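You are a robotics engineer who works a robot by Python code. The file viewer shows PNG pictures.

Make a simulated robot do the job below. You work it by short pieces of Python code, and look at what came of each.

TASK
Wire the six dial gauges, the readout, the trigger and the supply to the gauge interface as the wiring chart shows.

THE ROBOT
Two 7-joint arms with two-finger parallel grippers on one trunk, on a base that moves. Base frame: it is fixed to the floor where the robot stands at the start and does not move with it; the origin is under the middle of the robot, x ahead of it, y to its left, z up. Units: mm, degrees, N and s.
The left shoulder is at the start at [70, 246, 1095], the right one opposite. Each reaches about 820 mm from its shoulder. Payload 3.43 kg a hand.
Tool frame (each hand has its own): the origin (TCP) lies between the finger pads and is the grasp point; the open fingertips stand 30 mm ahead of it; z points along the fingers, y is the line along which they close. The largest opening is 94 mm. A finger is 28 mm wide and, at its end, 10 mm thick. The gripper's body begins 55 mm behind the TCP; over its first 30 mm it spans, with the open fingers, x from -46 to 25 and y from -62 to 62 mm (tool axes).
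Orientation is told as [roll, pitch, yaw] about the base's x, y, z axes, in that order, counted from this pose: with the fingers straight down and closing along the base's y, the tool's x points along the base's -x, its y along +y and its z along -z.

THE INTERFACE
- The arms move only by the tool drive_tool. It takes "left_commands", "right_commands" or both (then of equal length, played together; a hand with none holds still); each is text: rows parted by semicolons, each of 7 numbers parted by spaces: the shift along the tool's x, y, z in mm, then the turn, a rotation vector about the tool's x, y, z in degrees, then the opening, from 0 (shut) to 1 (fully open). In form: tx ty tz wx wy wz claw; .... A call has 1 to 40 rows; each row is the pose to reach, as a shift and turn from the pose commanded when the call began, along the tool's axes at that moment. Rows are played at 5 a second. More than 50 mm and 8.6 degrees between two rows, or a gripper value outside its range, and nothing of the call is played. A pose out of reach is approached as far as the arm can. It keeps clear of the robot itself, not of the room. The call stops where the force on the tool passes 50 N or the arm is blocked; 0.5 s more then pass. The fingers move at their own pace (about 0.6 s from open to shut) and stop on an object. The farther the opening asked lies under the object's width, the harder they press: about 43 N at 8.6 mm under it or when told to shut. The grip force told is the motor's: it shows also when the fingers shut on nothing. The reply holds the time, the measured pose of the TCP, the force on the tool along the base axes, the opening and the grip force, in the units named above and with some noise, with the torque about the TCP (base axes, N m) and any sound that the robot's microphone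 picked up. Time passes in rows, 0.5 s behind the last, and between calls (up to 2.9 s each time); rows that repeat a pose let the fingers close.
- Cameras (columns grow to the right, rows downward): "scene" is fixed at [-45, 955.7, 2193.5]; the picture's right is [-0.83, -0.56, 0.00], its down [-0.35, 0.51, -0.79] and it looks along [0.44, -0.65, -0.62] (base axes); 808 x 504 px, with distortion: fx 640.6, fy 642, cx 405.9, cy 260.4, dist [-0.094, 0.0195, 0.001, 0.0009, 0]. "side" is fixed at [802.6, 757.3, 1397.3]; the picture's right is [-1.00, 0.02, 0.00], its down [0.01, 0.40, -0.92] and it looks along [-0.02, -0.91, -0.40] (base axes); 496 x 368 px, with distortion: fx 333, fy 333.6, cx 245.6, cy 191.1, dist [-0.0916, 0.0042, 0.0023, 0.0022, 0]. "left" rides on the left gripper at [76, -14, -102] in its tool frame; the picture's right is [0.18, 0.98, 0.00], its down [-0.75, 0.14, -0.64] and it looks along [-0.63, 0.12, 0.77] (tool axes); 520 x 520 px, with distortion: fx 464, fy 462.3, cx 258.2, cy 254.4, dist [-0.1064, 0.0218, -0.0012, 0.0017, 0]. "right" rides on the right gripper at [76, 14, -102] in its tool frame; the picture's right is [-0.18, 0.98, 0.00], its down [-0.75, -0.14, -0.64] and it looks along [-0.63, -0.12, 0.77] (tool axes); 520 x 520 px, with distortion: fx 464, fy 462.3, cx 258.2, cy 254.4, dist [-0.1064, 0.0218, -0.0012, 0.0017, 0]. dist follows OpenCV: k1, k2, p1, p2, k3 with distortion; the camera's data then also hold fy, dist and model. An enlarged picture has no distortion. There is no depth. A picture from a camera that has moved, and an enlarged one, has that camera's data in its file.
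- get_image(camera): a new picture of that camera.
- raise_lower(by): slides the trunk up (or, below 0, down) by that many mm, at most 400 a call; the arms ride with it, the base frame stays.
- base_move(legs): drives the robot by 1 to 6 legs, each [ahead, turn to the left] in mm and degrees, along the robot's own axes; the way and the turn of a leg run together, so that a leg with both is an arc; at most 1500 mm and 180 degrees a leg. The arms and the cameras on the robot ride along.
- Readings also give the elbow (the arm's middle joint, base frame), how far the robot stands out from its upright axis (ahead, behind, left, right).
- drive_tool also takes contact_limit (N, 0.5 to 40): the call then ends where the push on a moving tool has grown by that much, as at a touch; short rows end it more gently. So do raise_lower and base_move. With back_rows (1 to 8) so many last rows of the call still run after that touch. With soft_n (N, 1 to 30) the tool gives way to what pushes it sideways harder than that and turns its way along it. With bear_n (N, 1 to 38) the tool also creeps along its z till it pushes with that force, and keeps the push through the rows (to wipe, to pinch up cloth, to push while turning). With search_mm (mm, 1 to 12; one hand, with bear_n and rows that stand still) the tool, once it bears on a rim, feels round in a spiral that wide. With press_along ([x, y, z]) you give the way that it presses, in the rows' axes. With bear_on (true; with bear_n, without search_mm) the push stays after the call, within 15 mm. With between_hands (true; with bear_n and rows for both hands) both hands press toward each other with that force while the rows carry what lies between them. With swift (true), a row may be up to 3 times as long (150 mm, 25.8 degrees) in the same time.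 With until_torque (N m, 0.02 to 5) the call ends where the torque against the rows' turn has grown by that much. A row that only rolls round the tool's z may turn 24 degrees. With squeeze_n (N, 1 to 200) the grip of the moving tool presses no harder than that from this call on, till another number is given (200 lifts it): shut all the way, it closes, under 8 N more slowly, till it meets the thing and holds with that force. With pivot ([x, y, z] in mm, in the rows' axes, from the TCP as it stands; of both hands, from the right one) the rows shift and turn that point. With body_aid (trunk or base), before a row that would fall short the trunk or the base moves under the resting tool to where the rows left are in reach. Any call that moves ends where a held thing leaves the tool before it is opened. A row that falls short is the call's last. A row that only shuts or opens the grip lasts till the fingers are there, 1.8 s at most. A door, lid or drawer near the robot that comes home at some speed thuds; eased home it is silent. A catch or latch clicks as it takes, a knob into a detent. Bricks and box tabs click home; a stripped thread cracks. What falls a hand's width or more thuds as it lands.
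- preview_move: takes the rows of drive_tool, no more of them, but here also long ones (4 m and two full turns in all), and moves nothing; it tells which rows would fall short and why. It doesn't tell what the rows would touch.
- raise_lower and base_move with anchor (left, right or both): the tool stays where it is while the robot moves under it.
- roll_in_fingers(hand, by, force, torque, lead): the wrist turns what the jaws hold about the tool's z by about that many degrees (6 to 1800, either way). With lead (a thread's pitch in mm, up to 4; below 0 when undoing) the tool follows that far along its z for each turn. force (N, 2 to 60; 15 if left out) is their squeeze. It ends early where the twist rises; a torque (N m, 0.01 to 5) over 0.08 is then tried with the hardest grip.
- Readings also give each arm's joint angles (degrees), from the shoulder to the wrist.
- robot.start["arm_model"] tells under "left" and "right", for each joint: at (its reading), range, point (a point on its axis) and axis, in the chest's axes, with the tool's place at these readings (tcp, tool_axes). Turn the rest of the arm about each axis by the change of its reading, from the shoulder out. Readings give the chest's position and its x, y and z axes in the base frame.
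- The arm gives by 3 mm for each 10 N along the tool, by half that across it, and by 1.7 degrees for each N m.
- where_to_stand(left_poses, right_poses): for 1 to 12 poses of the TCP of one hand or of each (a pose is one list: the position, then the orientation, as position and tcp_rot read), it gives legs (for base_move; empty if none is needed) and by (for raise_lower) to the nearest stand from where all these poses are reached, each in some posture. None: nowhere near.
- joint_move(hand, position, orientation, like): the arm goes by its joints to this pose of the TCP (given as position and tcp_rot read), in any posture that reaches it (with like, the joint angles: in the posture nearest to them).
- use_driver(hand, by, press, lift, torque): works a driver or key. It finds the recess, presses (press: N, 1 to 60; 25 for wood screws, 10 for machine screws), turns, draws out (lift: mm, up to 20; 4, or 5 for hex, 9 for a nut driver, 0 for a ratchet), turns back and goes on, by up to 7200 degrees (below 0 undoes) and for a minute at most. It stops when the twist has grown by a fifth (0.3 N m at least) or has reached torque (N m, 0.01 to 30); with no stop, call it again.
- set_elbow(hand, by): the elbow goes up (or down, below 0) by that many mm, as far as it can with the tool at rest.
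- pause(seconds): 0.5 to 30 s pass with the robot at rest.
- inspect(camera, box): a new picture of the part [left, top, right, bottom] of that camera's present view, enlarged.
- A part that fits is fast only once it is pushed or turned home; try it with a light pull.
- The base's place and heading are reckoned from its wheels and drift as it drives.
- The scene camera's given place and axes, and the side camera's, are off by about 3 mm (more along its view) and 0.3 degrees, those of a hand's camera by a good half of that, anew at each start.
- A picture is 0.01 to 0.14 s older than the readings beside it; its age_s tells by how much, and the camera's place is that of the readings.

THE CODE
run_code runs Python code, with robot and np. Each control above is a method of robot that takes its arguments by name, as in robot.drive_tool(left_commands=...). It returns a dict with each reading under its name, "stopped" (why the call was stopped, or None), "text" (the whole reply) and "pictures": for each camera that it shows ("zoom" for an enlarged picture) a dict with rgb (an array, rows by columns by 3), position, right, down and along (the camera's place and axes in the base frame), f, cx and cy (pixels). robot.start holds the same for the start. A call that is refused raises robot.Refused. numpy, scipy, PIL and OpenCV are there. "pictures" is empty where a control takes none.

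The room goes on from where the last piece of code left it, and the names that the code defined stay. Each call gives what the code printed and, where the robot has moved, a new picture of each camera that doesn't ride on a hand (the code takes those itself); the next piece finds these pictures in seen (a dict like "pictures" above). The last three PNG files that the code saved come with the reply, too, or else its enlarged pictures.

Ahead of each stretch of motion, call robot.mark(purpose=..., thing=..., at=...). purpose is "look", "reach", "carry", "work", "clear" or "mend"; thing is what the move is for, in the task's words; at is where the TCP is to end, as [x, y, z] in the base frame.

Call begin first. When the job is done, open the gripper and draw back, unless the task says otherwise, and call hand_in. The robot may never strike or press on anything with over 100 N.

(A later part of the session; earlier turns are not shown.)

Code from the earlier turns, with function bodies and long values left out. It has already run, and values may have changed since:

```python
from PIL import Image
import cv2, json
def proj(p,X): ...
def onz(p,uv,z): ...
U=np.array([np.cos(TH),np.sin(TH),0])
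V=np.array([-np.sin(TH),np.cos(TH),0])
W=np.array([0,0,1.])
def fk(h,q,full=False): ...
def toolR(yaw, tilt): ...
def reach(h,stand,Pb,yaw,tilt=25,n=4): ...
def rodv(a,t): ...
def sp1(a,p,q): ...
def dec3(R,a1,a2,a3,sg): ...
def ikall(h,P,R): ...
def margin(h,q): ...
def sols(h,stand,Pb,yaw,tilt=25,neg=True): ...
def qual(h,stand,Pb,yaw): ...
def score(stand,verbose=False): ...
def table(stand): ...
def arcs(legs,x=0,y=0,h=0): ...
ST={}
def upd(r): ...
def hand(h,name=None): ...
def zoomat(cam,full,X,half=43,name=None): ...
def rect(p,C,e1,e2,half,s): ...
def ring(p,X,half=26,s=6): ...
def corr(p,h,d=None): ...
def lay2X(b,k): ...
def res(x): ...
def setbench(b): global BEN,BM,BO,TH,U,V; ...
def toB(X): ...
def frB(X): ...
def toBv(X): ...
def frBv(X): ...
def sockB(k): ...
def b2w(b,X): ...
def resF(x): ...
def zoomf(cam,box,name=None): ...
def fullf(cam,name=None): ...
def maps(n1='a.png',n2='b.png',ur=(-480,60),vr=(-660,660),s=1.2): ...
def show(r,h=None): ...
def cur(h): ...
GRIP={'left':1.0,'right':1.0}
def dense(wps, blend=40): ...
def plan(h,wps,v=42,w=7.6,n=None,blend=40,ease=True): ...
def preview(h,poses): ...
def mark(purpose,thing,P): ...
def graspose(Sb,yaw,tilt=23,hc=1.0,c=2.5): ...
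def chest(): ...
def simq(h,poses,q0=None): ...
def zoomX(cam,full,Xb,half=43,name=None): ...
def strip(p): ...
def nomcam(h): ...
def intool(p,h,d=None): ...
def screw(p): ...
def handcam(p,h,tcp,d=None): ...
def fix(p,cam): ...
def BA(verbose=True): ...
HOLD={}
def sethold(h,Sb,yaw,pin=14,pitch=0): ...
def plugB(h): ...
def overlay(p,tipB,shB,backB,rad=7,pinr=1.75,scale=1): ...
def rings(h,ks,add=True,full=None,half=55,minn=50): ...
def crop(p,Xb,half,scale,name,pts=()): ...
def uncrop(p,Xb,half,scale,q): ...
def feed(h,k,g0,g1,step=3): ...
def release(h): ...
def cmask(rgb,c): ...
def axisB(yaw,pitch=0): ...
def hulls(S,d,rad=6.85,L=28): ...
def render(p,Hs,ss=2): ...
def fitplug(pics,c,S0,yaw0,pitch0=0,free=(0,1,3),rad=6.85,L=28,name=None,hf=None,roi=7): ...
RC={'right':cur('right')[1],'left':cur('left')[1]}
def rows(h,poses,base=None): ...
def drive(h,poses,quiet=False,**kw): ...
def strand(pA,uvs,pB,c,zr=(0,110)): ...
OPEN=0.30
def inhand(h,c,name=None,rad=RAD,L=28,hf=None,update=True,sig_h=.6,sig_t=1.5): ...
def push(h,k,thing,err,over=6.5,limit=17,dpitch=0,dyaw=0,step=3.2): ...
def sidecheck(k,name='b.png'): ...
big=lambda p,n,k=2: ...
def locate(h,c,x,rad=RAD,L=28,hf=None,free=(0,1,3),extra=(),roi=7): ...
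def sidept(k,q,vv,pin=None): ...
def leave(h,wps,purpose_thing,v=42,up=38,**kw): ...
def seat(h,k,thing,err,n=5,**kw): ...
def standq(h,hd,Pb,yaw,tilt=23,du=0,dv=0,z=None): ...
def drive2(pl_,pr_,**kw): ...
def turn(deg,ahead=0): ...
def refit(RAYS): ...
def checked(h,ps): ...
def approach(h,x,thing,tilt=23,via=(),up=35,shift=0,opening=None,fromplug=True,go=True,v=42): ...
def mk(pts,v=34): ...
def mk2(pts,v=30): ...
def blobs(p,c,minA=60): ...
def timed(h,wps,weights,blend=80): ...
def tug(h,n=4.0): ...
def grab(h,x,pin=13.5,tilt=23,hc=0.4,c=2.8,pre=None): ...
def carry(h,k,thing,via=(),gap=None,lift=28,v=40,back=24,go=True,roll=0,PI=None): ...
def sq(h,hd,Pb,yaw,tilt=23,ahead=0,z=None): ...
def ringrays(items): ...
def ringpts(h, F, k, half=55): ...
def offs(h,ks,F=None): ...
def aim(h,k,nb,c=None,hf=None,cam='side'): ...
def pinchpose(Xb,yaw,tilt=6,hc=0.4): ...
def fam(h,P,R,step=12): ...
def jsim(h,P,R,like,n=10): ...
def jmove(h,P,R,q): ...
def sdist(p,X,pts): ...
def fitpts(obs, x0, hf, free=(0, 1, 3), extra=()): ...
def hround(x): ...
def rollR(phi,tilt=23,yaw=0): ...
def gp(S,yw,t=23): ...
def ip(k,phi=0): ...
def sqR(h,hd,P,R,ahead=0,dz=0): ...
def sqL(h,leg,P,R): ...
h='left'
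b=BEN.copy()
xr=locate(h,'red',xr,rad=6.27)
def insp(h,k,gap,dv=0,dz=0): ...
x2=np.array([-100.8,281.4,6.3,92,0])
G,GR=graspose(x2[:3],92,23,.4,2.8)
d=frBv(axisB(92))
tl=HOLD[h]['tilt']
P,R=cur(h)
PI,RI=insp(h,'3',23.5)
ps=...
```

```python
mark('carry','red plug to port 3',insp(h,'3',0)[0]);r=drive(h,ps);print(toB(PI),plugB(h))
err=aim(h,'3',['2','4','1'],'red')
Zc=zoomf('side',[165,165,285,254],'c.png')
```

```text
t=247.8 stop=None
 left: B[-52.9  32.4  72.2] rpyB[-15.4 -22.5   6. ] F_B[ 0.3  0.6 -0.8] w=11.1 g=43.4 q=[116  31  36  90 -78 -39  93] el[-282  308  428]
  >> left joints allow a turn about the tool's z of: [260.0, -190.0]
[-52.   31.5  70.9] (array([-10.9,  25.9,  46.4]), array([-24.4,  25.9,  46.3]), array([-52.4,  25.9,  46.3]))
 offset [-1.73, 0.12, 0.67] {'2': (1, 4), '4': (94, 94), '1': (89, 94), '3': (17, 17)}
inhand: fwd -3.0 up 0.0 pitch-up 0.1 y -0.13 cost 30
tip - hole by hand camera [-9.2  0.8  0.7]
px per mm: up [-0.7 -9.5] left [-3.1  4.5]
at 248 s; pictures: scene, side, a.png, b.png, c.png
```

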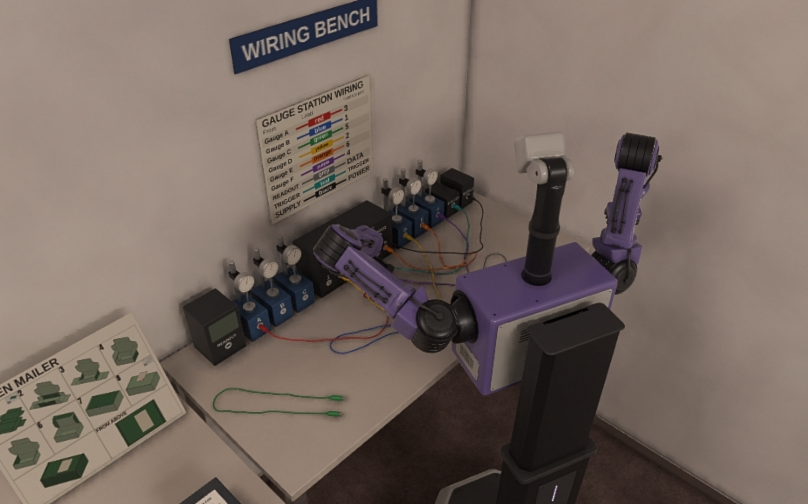

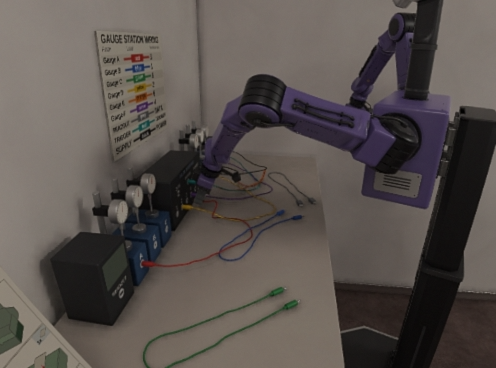

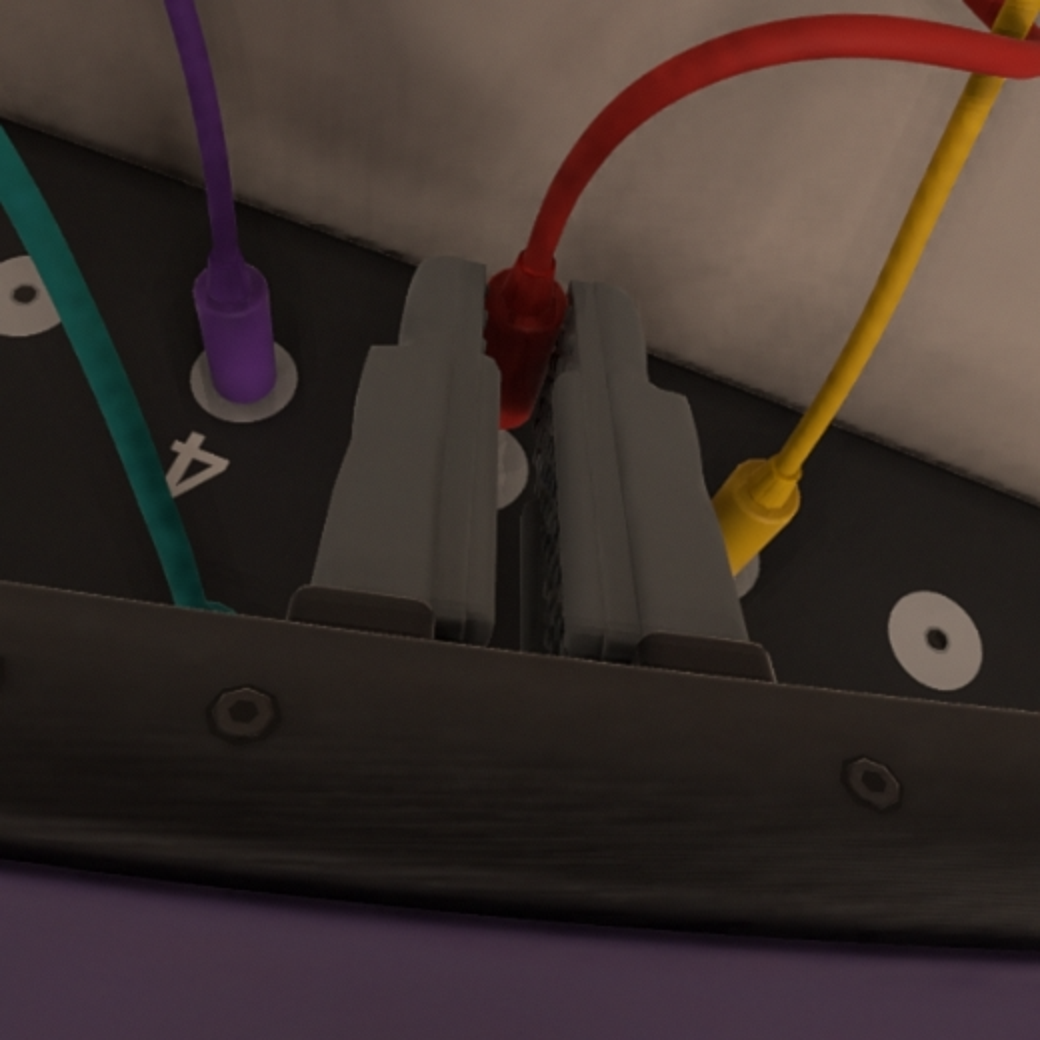

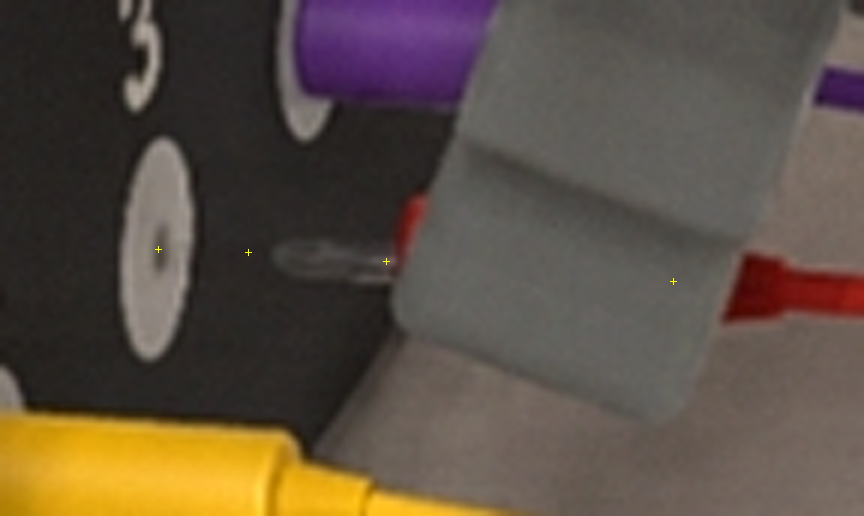

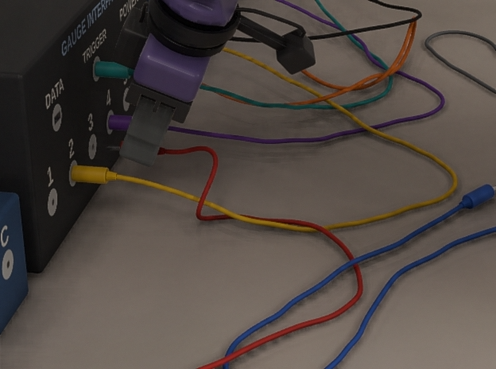

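```python
Za=zoomf(h,[195,115,335,255]);im=overlay(Za,*plugB(h),rad=6.27,pinr=1.75,scale=2)
t=np.linspace(0,2*np.pi,80)[:,None];off=np.array([-1.73,.12,.67])
for q in proj(Za,frB(sockB('3')+off+10.53*(np.cos(t)*np.array([0,1,0])+np.sin(t)*np.array([0,0,1])))): cv2.circle(im,(int(q[0]*2),int(q[1]*2)),2,(0,0,255),-1)
Image.fromarray(im).save('a.png')
F=fullf(h);RAYS2=ringrays([(h,F,'1')]);print(offs(h,['5','4','1'],F),toB(F['position']))
```

```text
1 [ 0.   1.1 -0.5] 10.69 90 0.03
 offset [-1.64, 0.16, 0.7] {'5': (32, 45), '4': (94, 94), '1': (69, 94)}
[-1.6  0.2  0.7] [-162.1   35.1  137.3]
at 248 s; pictures: a.png
```

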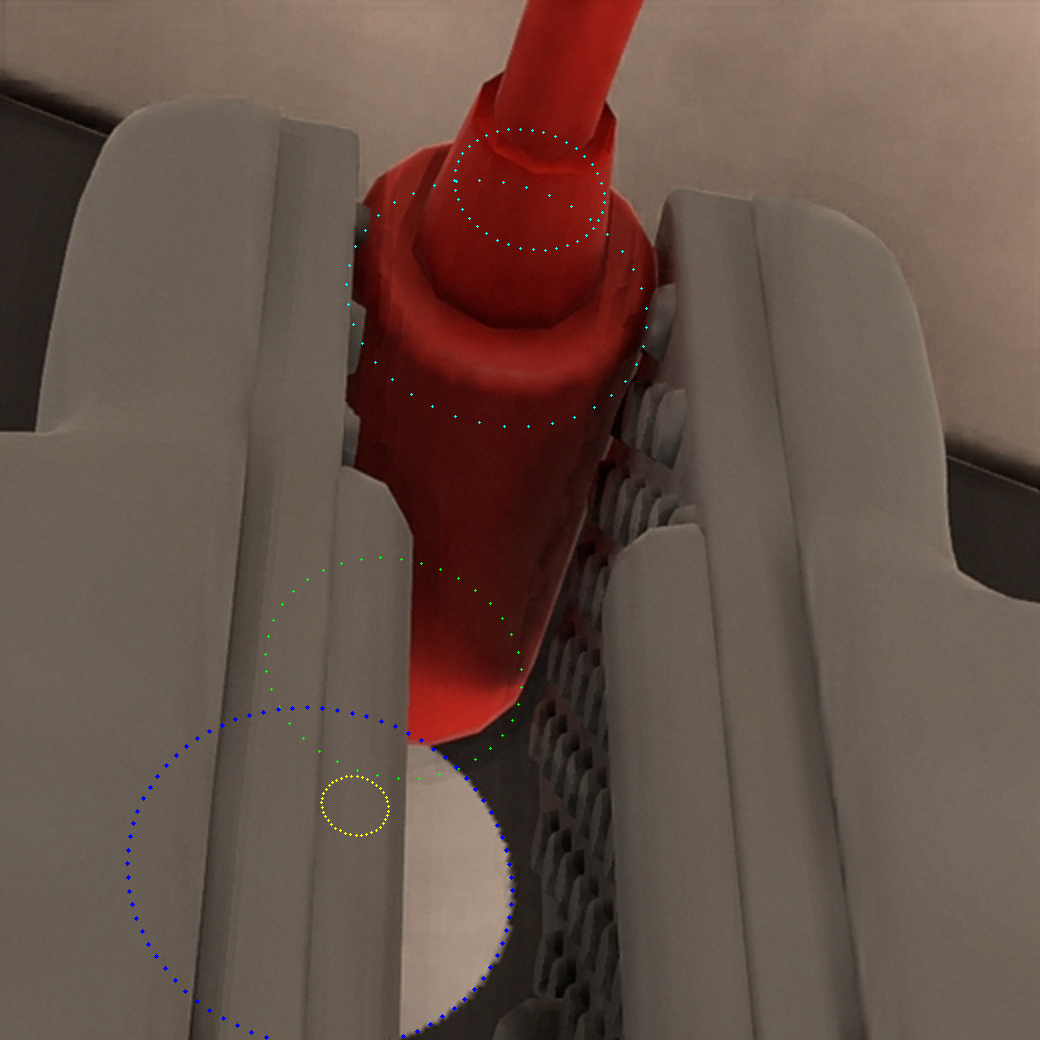

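```python
t0=np.radians(HOLD[h]['tilt']);HOLD[h]['s']=HOLD[h]['s']-2.4*np.array([-np.cos(t0),0,np.sin(t0)])
r=seat(h,'3','red plug into port 3',[-11.6,0.8,0.55],n=5)
F=fullf(h,'a.png')
```

```text
t=250.4 stop=None
 left: B[-27.4  30.4  72.7] rpyB[-15.2 -21.9   5.7] F_B[-13.2   2.2  -0.3] w=11.1 g=43.0 q=[112  31  39  82 -70 -40  84] el[-280  301  411]
  >> left joints allow a turn about the tool's z of: [260.0, -180.0]
  >> heard: snap
moved [25.5 -2.   0.5] wanted [25.1 -0.8 -0.6] plug [-1.6 23.8 46.5]
t=251.1 stop=None
 left: B[-27.7  30.4  72.2] rpyB[-15.4 -22.6   6.1] F_B[ 3.9 -0.5 -0.8] w=11.1 g=43.3 q=[114  30  38  84 -73 -39  87] el[-281  299  416]
  >> left joints allow a turn about the tool's z of: [260.0, -180.0]
pull moved [-0.3  0.  -0.5]
at 251 s; pictures: scene, side, b.png, a.png
```

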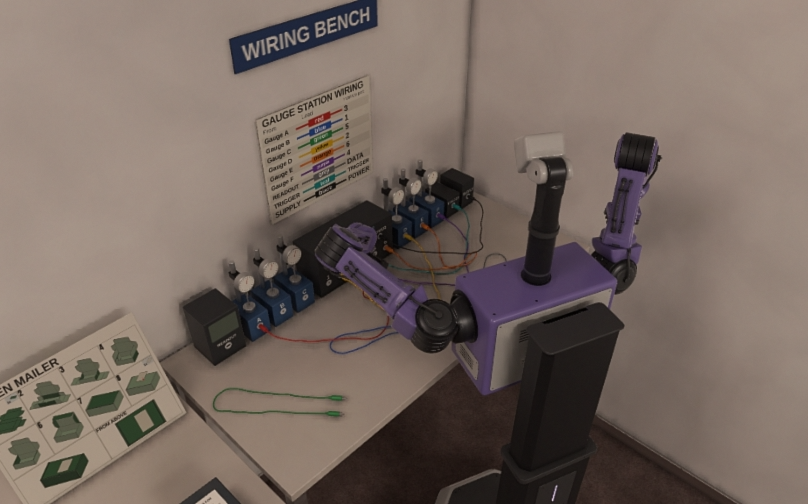

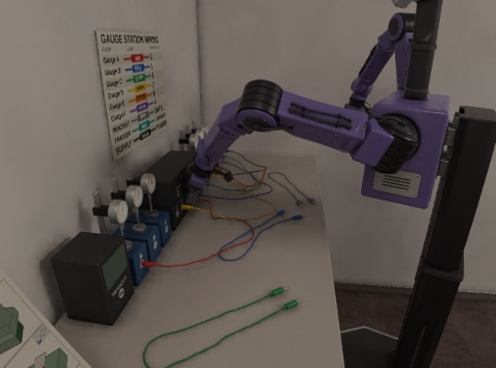

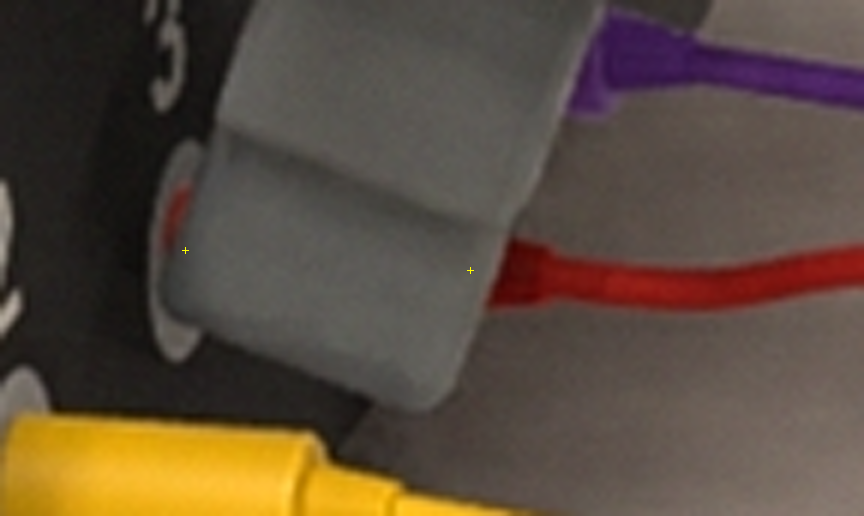

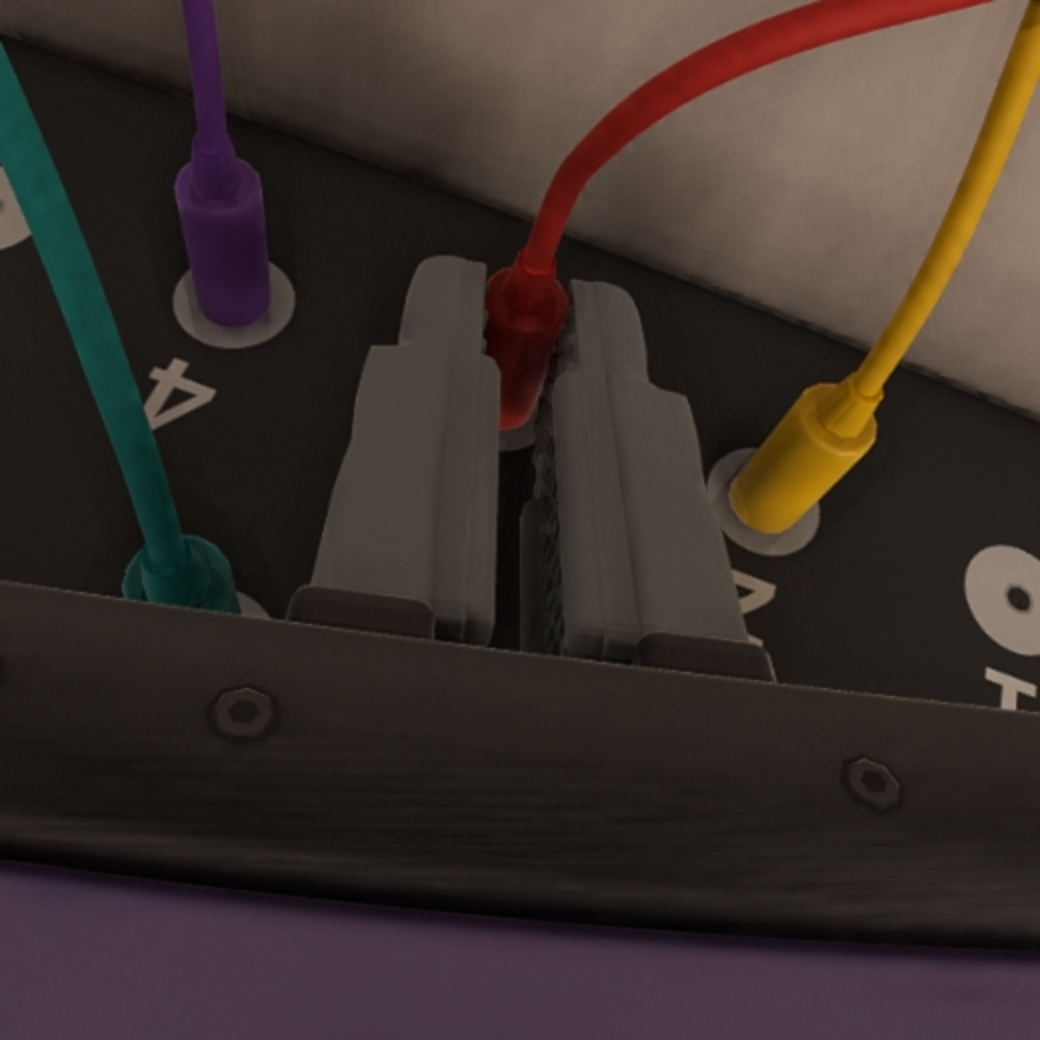

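```python
b=BEN.copy();b[:2]+=(-1.3*U)[:2];setbench(b)
Z2=zoomf('side',[255,194,312,236],'a.png')
print([toB(onz(Z2,uv,BO[2]+6.3)) for uv in blobs(Z2,'blue')])
xb1=fitplug([Z2],'blue',[-329.6,-20.5,6.3],-130,rad=6.27,name='b.png',roi=10)
xb2=fitplug([Z2],'blue',[-389.5,16.5,6.3],-161,rad=6.27,roi=10)
def leave(h,wps,purpose_thing,v=42,up=38,op=None,**kw):
    op=op or REL[0]
    P,R=cur(h);R=RC[h];g0=GRIP[h];GRIP[h]=op;F=np.array(ST[h+'_contact_force']);off=F*.5 if np.linalg.norm(F)>1.5 else 0*F
    first=(P-R[:,2]*up-U*4,R,op,16)
    out=[(p+off,r,g) for p,r,g in [(P,R,op)]*2+plan(h,[first]+wps,v=v,**kw)];GRIP[h]=g0
    return out
REL=[.22]
ps=approach(h,xb1,'blue plug for gauge B',via=[(-85,58,155,-12,21),(-235,25,135,-85,21)],opening=.25,go=False)
for p in ps: print(toB(p[0]).round(),round(p[2],2))
```

```text
[array([-332.3,   58.9,    6.3]), array([-297.3,   29.9,    6.3])]
fit blue shoulder [-328.41, -19.72, 6.3] yaw -124.0 pitch 0.0 cost 4.9
fit blue shoulder [-389.07, 12.26, 6.3] yaw -151.2 pitch 0.0 cost 7.2
22 every row is in reach
sim: unreachable [] maxstep 9 minmargin 23 qend [114.  42.  48. 120. -55. -48. -31.] elbow [-287.  356.  409.]
[-25.  30.  72.] 0.22
[-25.  30.  72.] 0.22
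[-33.  34.  88.] 0.22
[-49.  42. 113.] 0.22
[-65.  49. 132.] 0.24
[-87.  54. 148.] 0.25
[-100.   53.  151.] 0.25
[-112.   51.  151.] 0.25
[-127.   48.  149.] 0.25
[-143.   45.  147.] 0.25
[-158.   41.  145.] 0.25
[-174.   38.  143.] 0.25
[-189.   34.  140.] 0.25
[-203.   31.  137.] 0.25
[-216.   28.  134.] 0.25
[-229.   25.  129.] 0.25
[-248.   20.  119.] 0.25
[-265.   16.  107.] 0.25
[-280.   11.   95.] 0.25
[-296.    7.   82.] 0.25
[-307.    4.   72.] 0.25
[-311.    2.   69.] 0.25
at 251 s; pictures: scene, side, a.png, b.png
```

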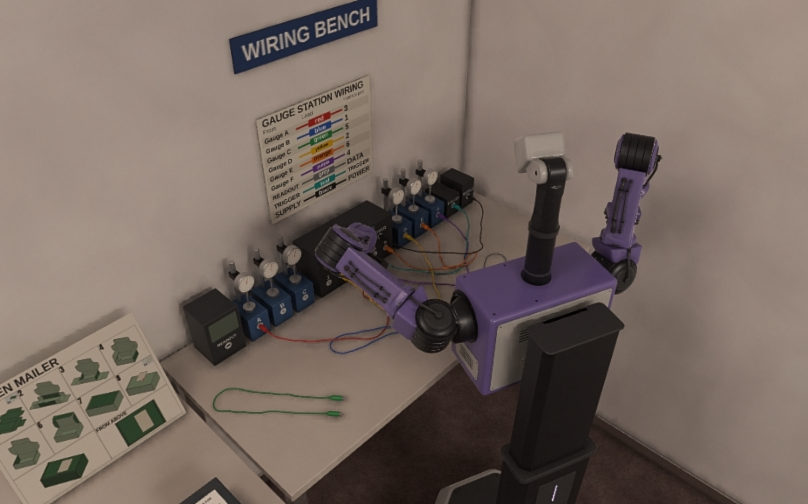

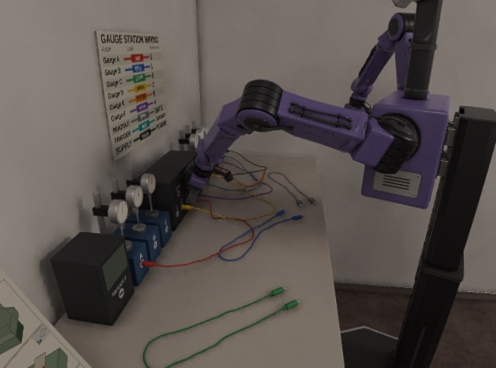

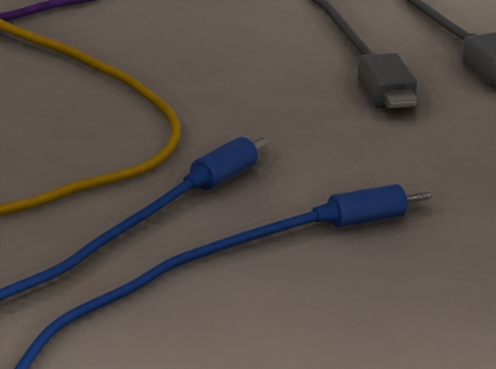

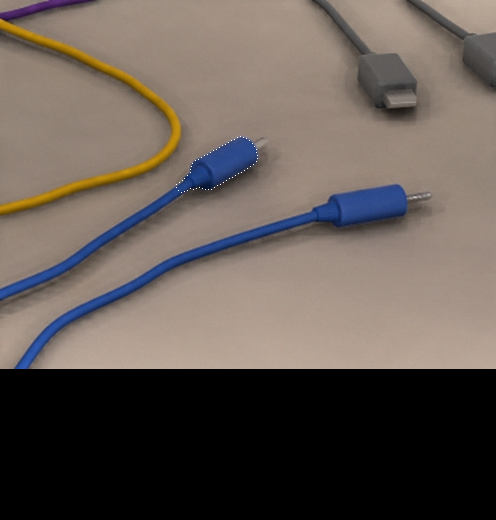

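```python
r=approach(h,xb1,'blue plug for gauge B',via=[(-85,58,155,-12,21),(-235,25,135,-85,21)],opening=.25)
HOLD[h]['roll']=0;REL[0]=.28
xb1=locate(h,'blue',xb1,rad=6.27)
sidecheck('3','c.png')
```

```text
22 every row is in reach
sim: unreachable [] maxstep 9 minmargin 23 qend [114.  42.  48. 120. -55. -48. -31.] elbow [-287.  356.  409.]
t=256.1 stop=None
 left: B[-312.     6.7   67.4] rpyB[  -0.2  -23.2 -124.1] F_B[-0.3 -0.2 -0.4] w=23.5 g=0.0 q=[106  47  56 120 -60 -55 -26] el[-285  373  380]
  >> left joints allow a turn about the tool's z of: [150.0, -300.0]
target [-313.2    2.7   69.1]
fit blue shoulder [-327.54, -17.09, 6.3] yaw -125.0 pitch 0.0 cost 7.7
at 256 s; pictures: scene, side, a.png, b.png, c.png
```

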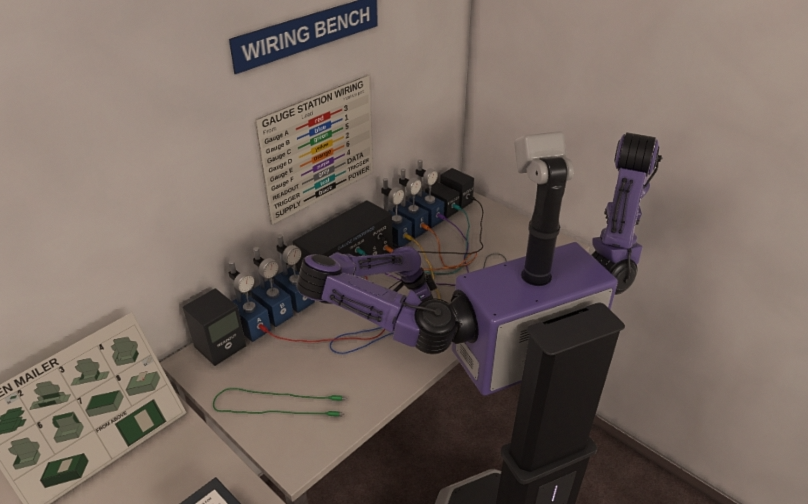

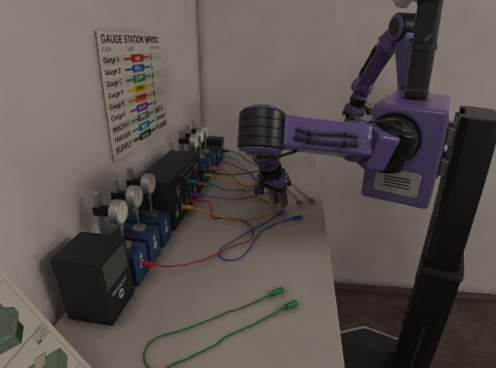

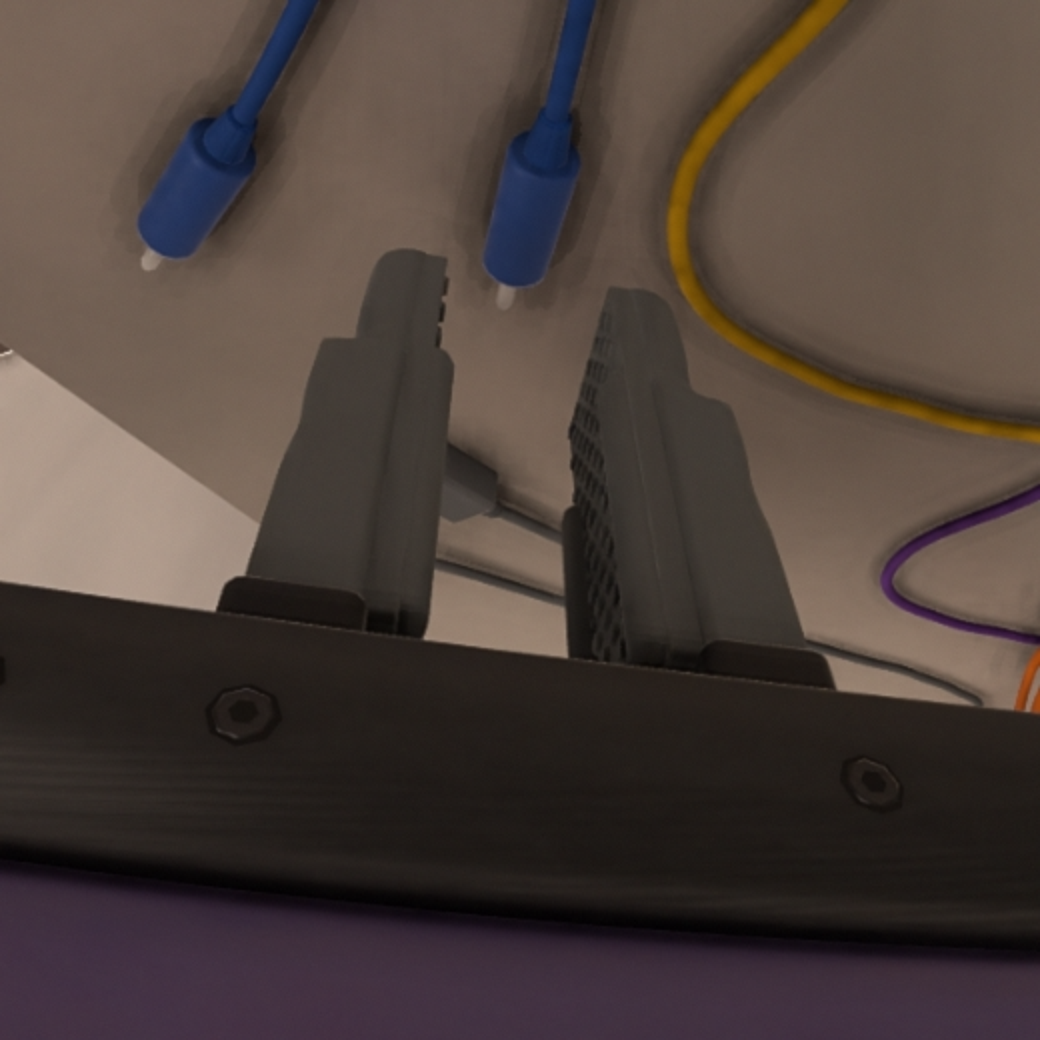

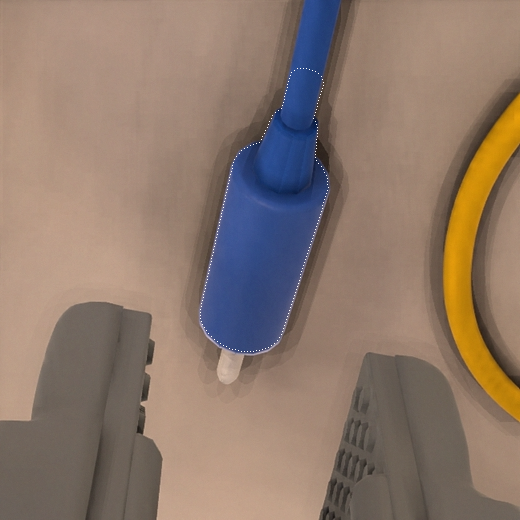

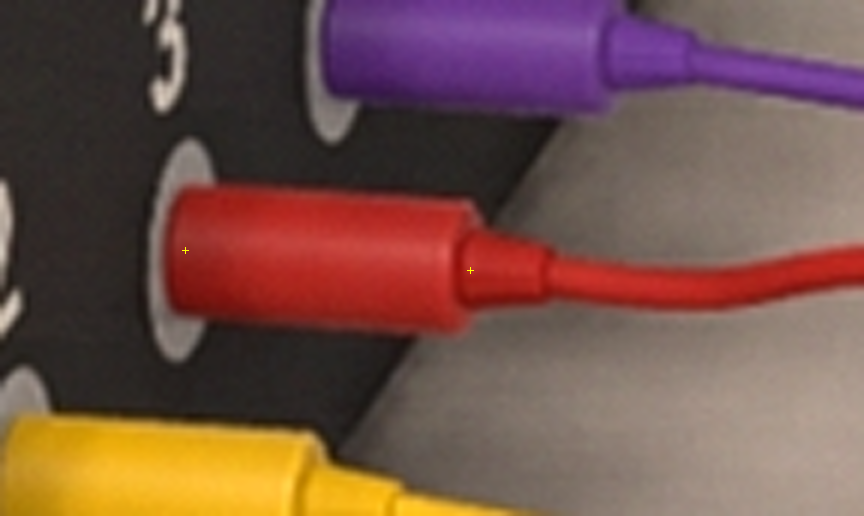

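```python
r=grab(h,xb1,pin=13.5,c=3.4)
F=fullf(h,'a.png');inhand(h,'blue','b.png',rad=6.27,update=False)
via=[(-262,40,135,-100),(-170,140,160,-58),(-115,275,140,-16)]
ps=carry(h,'B','blue plug to gauge B',via=via,go=False)
for p in ps: print(toB(p[0]).round())
```

```text
down: err [-0.2  2.8 -0.5] Fz -0.2
t=258.1 stop=None
 left: B[-312.1    4.7   34.5] rpyB[   0.2  -23.  -125.1] F_B[ 0.9 -1.8  2.8] w=11.4 g=42.7 q=[103  45  54 118 -64 -51 -29] el[-280  364  367]
  >> left joints allow a turn about the tool's z of: [150.0, -300.0]
target [-311.5    5.9   33.5]
in hand: shoulder [-13.6  -0.3  36.4] axis tilt 23.0 yaw off 0.1
inhand: fwd 0.6 up -0.3 pitch-up -0.0 y -0.19 cost 34
20 every row is in reach
sim: unreachable [] maxstep 26 minmargin 0 qend [143.  56.   4. 101. -79. -41.  66.] elbow [-354.  449.  446.]
[-312.    5.   52.]
[-304.   11.   75.]
[-288.   22.   97.]
[-271.   35.  118.]
[-254.   50.  133.]
[-240.   64.  140.]
[-225.   80.  145.]
[-209.   98.  149.]
[-194.  115.  153.]
[-180.  135.  155.]
[-167.  155.  155.]
[-156.  177.  154.]
[-146.  200.  151.]
[-136.  223.  148.]
[-127.  246.  144.]
[-118.  262.  138.]
[-102.  284.  119.]
[-82. 299.  89.]
[-62. 305.  75.]
[-50. 305.  73.]
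at 258 s; pictures: scene, side, a.png, b.png
```

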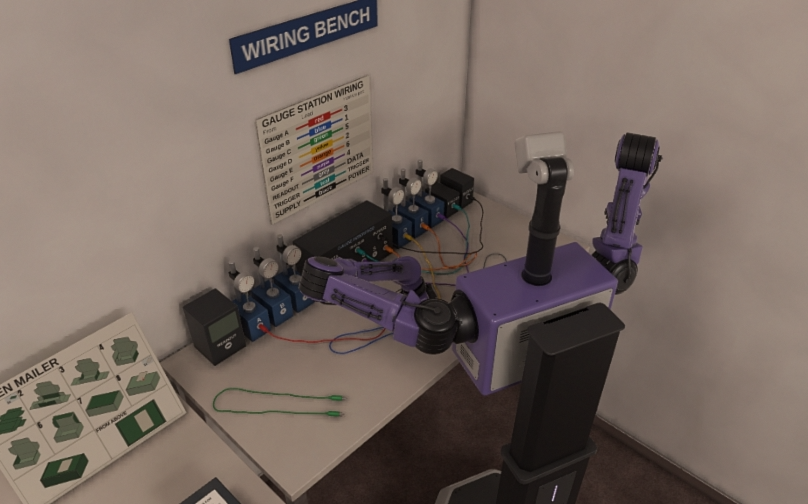

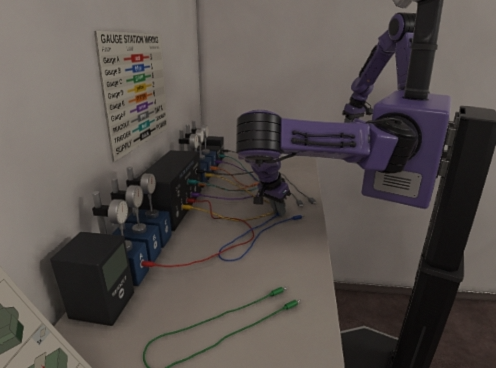

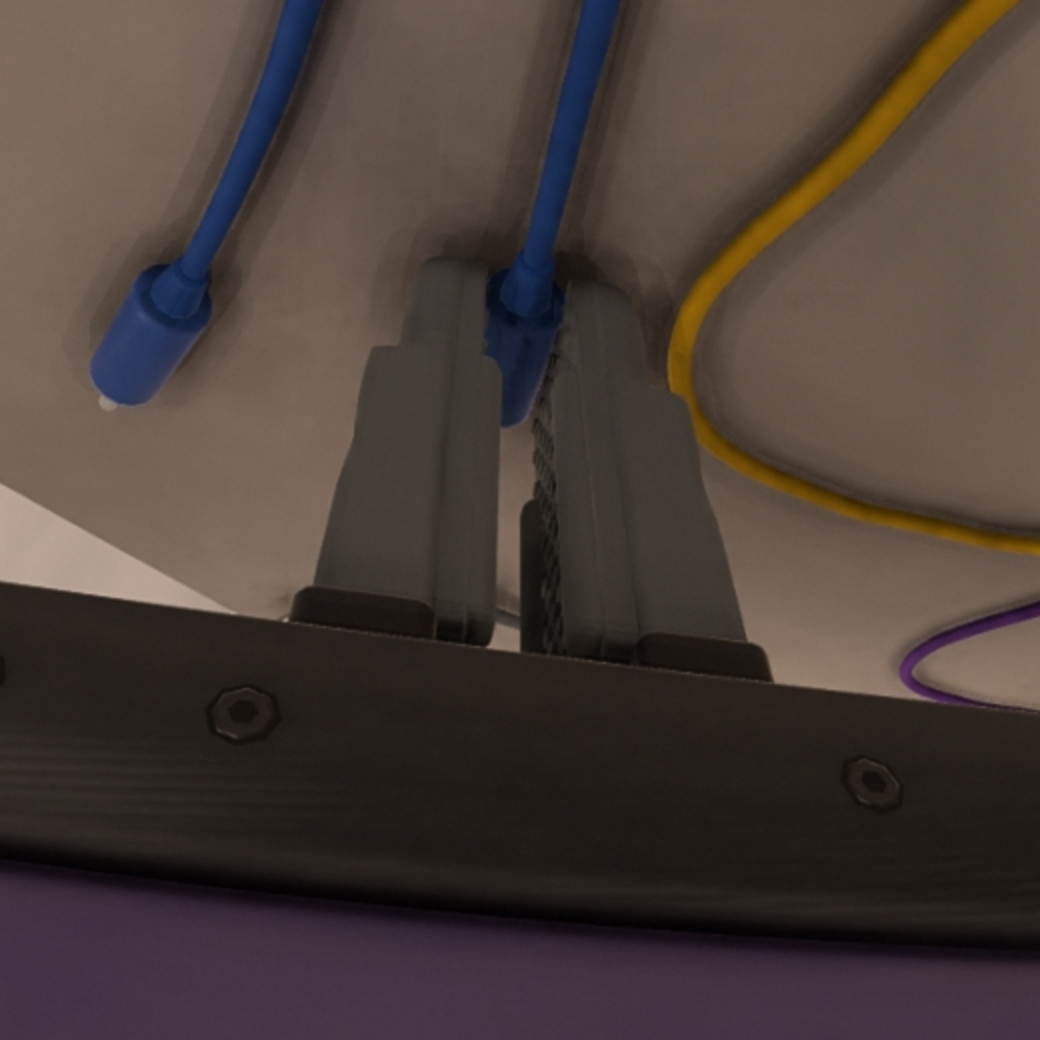

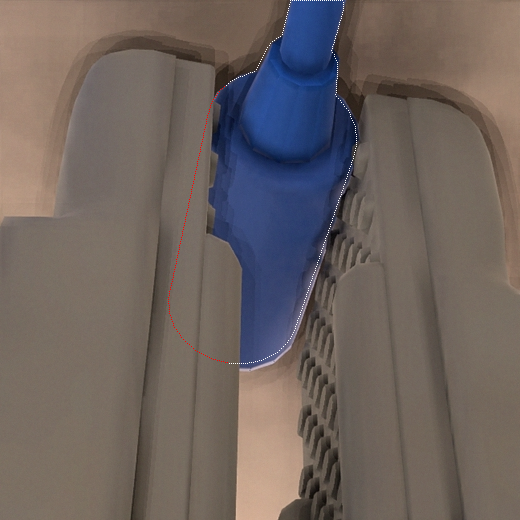

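```python
def simv(h,poses):
    c,Rz=chest();q=np.array(ST[h+'_joint angles'],float)
    for P,R,*_ in poses:
        Q,E,b=ikall(h,Rz.T@(P-c),Rz.T@R)
        if not len(Q): print('none');continue
        cost=np.sum((Q-q)**2,1)+np.sum(np.maximum(0,15-margin(h,Q))[:,None]**2,1);i=np.argmin(cost);q=Q[i]
        print(toB(P).round(),q.round(),int(margin(h,q)),toB(Rz@E[i]+c).round())
via=[(-262,40,118,-100),(-160,135,132,-56),(-105,270,112,-16)]
ps=carry(h,'B','blue plug to gauge B',via=via,go=False);simv(h,ps)
```

```text
19 every row is in reach
sim: unreachable [] maxstep 7 minmargin 16 qend [137.  69.  19. 101. -85. -55.  69.] elbow [-367.  484.  396.]
[-312.    5.   52.] [104.  46.  56. 119. -62. -54. -27.] 25 [-286.  370.  371.]
[-303.   11.   73.] [108.  49.  55. 121. -61. -55. -22.] 23 [-293.  383.  382.]
[-287.   23.   91.] [113.  52.  53. 122. -61. -55. -16.] 21 [-302.  400.  393.]
[-268.   36.  107.] [118.  55.  51. 123. -60. -55. -11.] 21 [-313.  416.  402.]
[-251.   51.  117.] [122.  58.  47. 123. -61. -55.  -6.] 20 [-323.  429.  408.]
[-236.   64.  121.] [126.  60.  44. 123. -63. -54.   0.] 20 [-332.  439.  412.]
[-219.   80.  124.] [129.  62.  40. 123. -64. -54.   6.] 20 [-340.  449.  414.]
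[-201.   97.  126.] [133.  63.  37. 123. -66. -54.  12.] 21 [-347.  457.  416.]
[-185.  114.  128.] [136.  64.  33. 122. -68. -54.  18.] 22 [-355.  464.  418.]
[-170.  132.  129.] [140.  65.  29. 121. -70. -54.  24.] 22 [-362.  471.  419.]
[-156.  153.  128.] [144.  67.  24. 121. -72. -54.  30.] 23 [-369.  478.  420.]
[-143.  177.  126.] [149.  68.  18. 120. -75. -54.  36.] 21 [-377.  485.  421.]
[-133.  202.  122.] [151.  72.  16. 119. -78. -58.  43.] 19 [-386.  498.  405.]
[-122.  228.  118.] [153.  76.  15. 118. -81. -62.  49.] 16 [-395.  509.  388.]
[-112.  252.  114.] [154.  81.  14. 117. -84. -66.  55.] 15 [-403.  518.  371.]
[-100.  273.  106.] [154.  81.  13. 114. -86. -67.  61.] 15 [-404.  519.  367.]
[-82. 297.  85.] [147.  79.  16. 109. -88. -63.  66.] 23 [-395.  512.  372.]
[-62. 305.  75.] [141.  73.  17. 104. -87. -57.  68.] 29 [-377.  495.  389.]
[-50. 305.  73.] [137.  69.  19. 101. -85. -55.  69.] 32 [-367.  484.  396.]
at 258 s; pictures: scene, side
```

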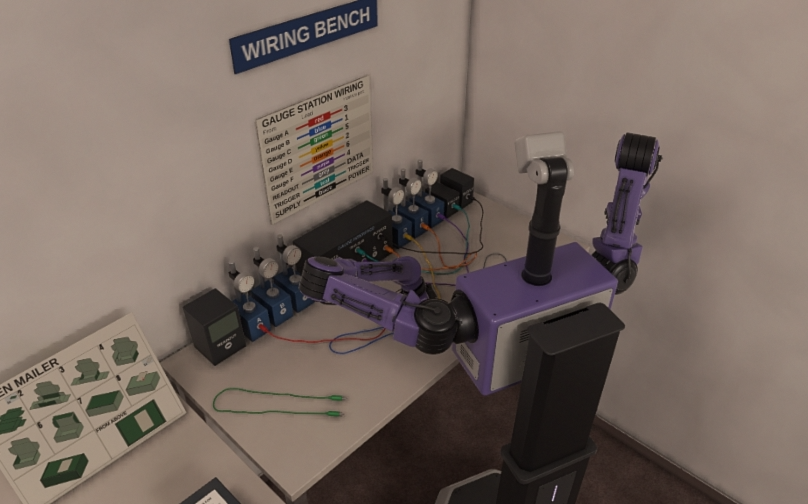

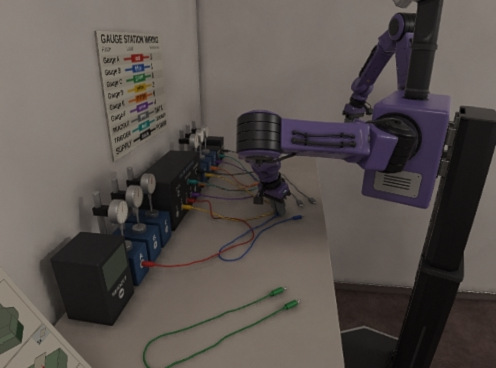

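```python
r=carry(h,'B','blue plug to gauge B',via=via)
err=aim(h,'B',['C','A'],'blue')
Zc=zoomf('side',[140,185,320,318],'c.png')
```

```text
19 every row is in reach
sim: unreachable [] maxstep 7 minmargin 16 qend [137.  69.  19. 101. -85. -55.  69.] elbow [-367.  484.  396.]
t=262.6 stop=None
 left: B[-50.9 305.   74.5] rpyB[ -0.  -23.   -0.1] F_B[ 0.8  0.8 -0.1] w=11.4 g=42.9 q=[127  76  34 102 -88 -63  69] el[-373  498  364]
  >> left joints allow a turn about the tool's z of: [240.0, -100.0]
target [-50.2 305.   73.2] plug (array([-10.7, 305. ,  46.3]), array([-24.2, 305. ,  46.3]), array([-52.2, 305. ,  46.3]))
 offset [-1.21, -1.38, 1.14] {'C': (93, 93), 'A': (91, 96), 'B': (24, 24)}
inhand: fwd 0.1 up 0.3 pitch-up 0.1 y 0.07 cost 52
tip - hole by hand camera [-9.5  1.4  0.2]
px per mm: up [-1.2 -9.4] left [-4.3  6.1]
at 263 s; pictures: scene, side, a.png, b.png, c.png
```

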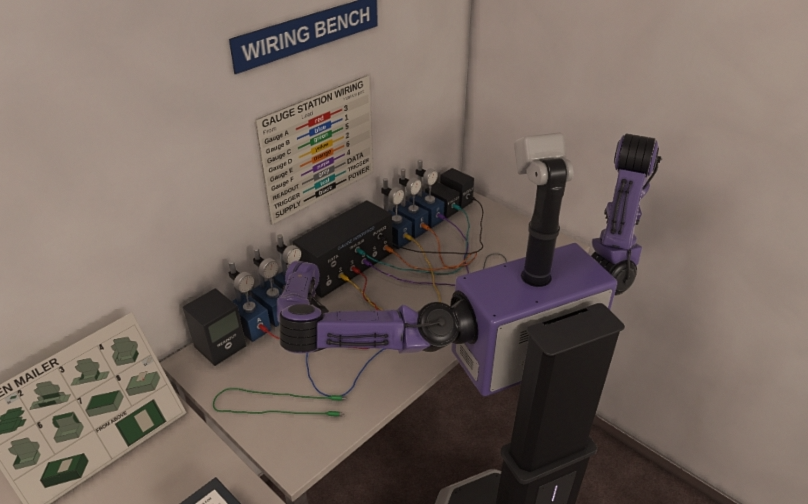

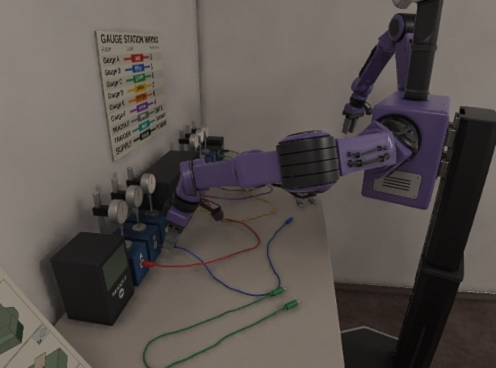

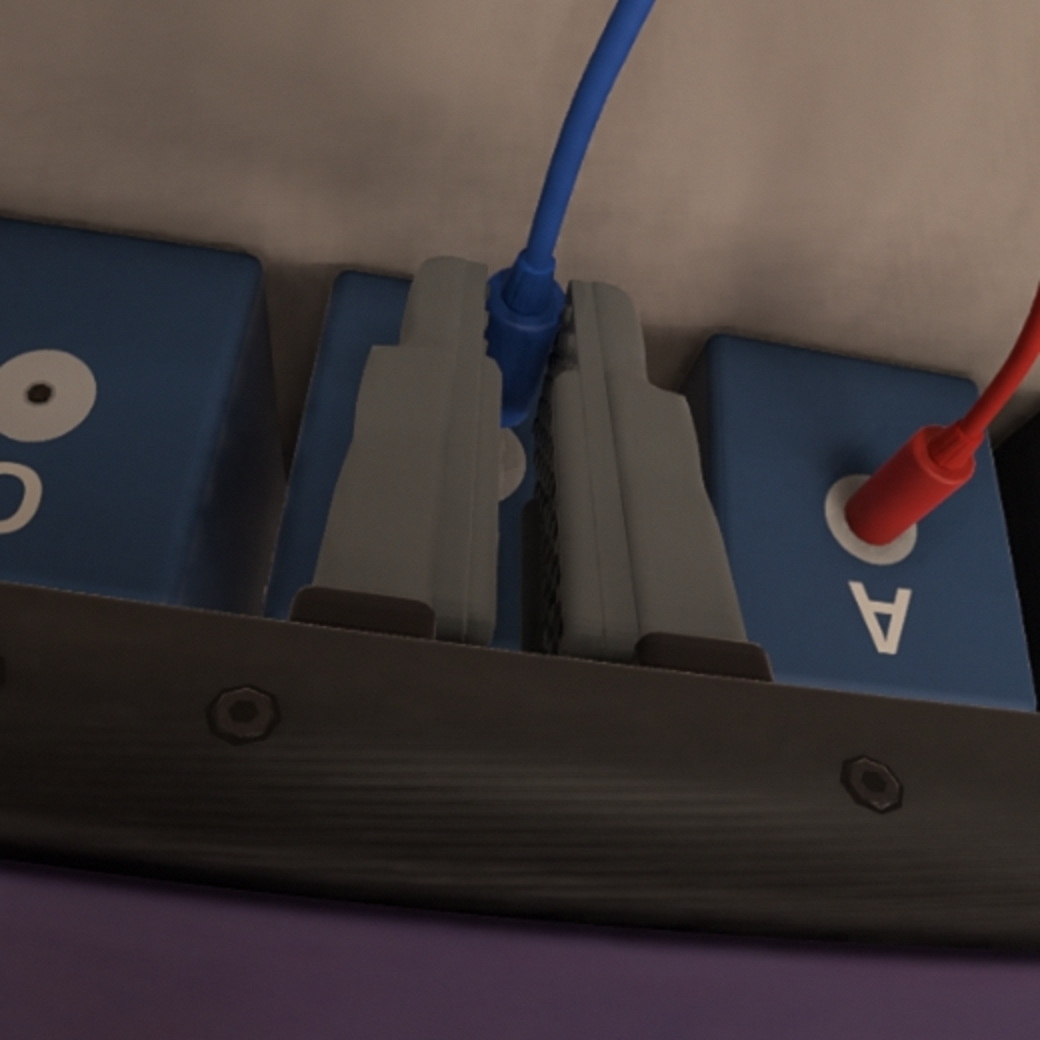

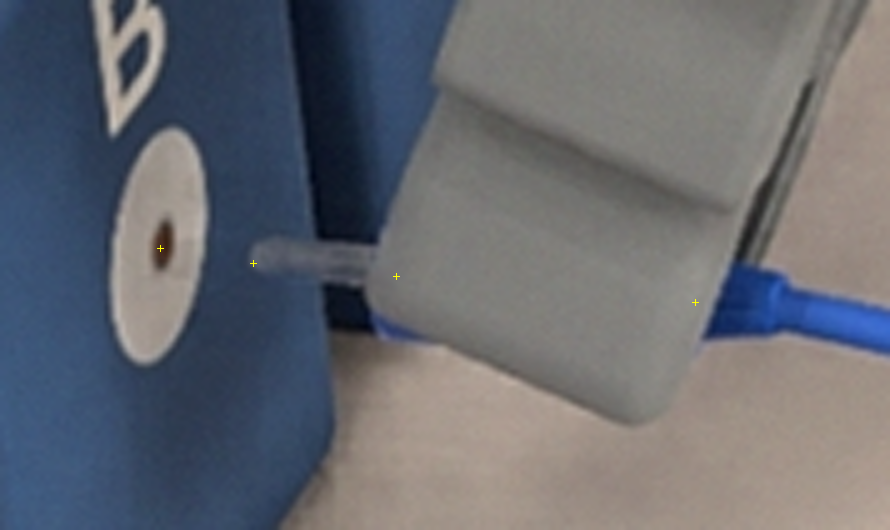

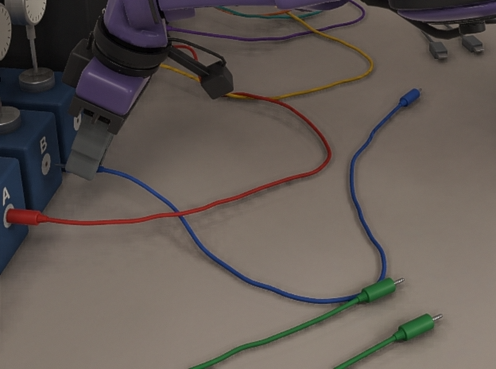

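```python
r=seat(h,'B','blue plug into gauge B',[-9.5,1.4,0.8],n=5)
Z2=zoomf('side',[262,200,312,237],'a.png')
Z3=zoomf('side',[245,275,305,320],'c.png')
print([toB(onz(Z2,uv,BO[2]+6.3)) for uv in blobs(Z2,'blue')])
```

```text
t=265.1 stop=None
 left: B[-26.7 304.3  72.7] rpyB[  0.  -22.3  -0.1] F_B[-11.7   0.1   1.6] w=11.4 g=43.5 q=[124  70  35  94 -82 -59  65] el[-355  479  372]
  >> left joints allow a turn about the tool's z of: [230.0, -210.0]
  >> heard: snap
moved [24.1 -0.7 -1.8] wanted [23.  -1.4 -0.8] plug [ -0.4 304.3  44.2]
t=265.8 stop=None
 left: B[-28.2 304.4  72.3] rpyB[  0.1 -23.4  -0.2] F_B[ 6.5 -0.3  1.2] w=11.4 g=42.5 q=[125  72  35  96 -85 -59  66] el[-357  483  371]
  >> left joints allow a turn about the tool's z of: [230.0, -100.0]
pull moved [-1.4  0.1 -0.4]
[array([-337. ,   74. ,    6.3])]
at 266 s; pictures: scene, side, b.png, a.png, c.png
```

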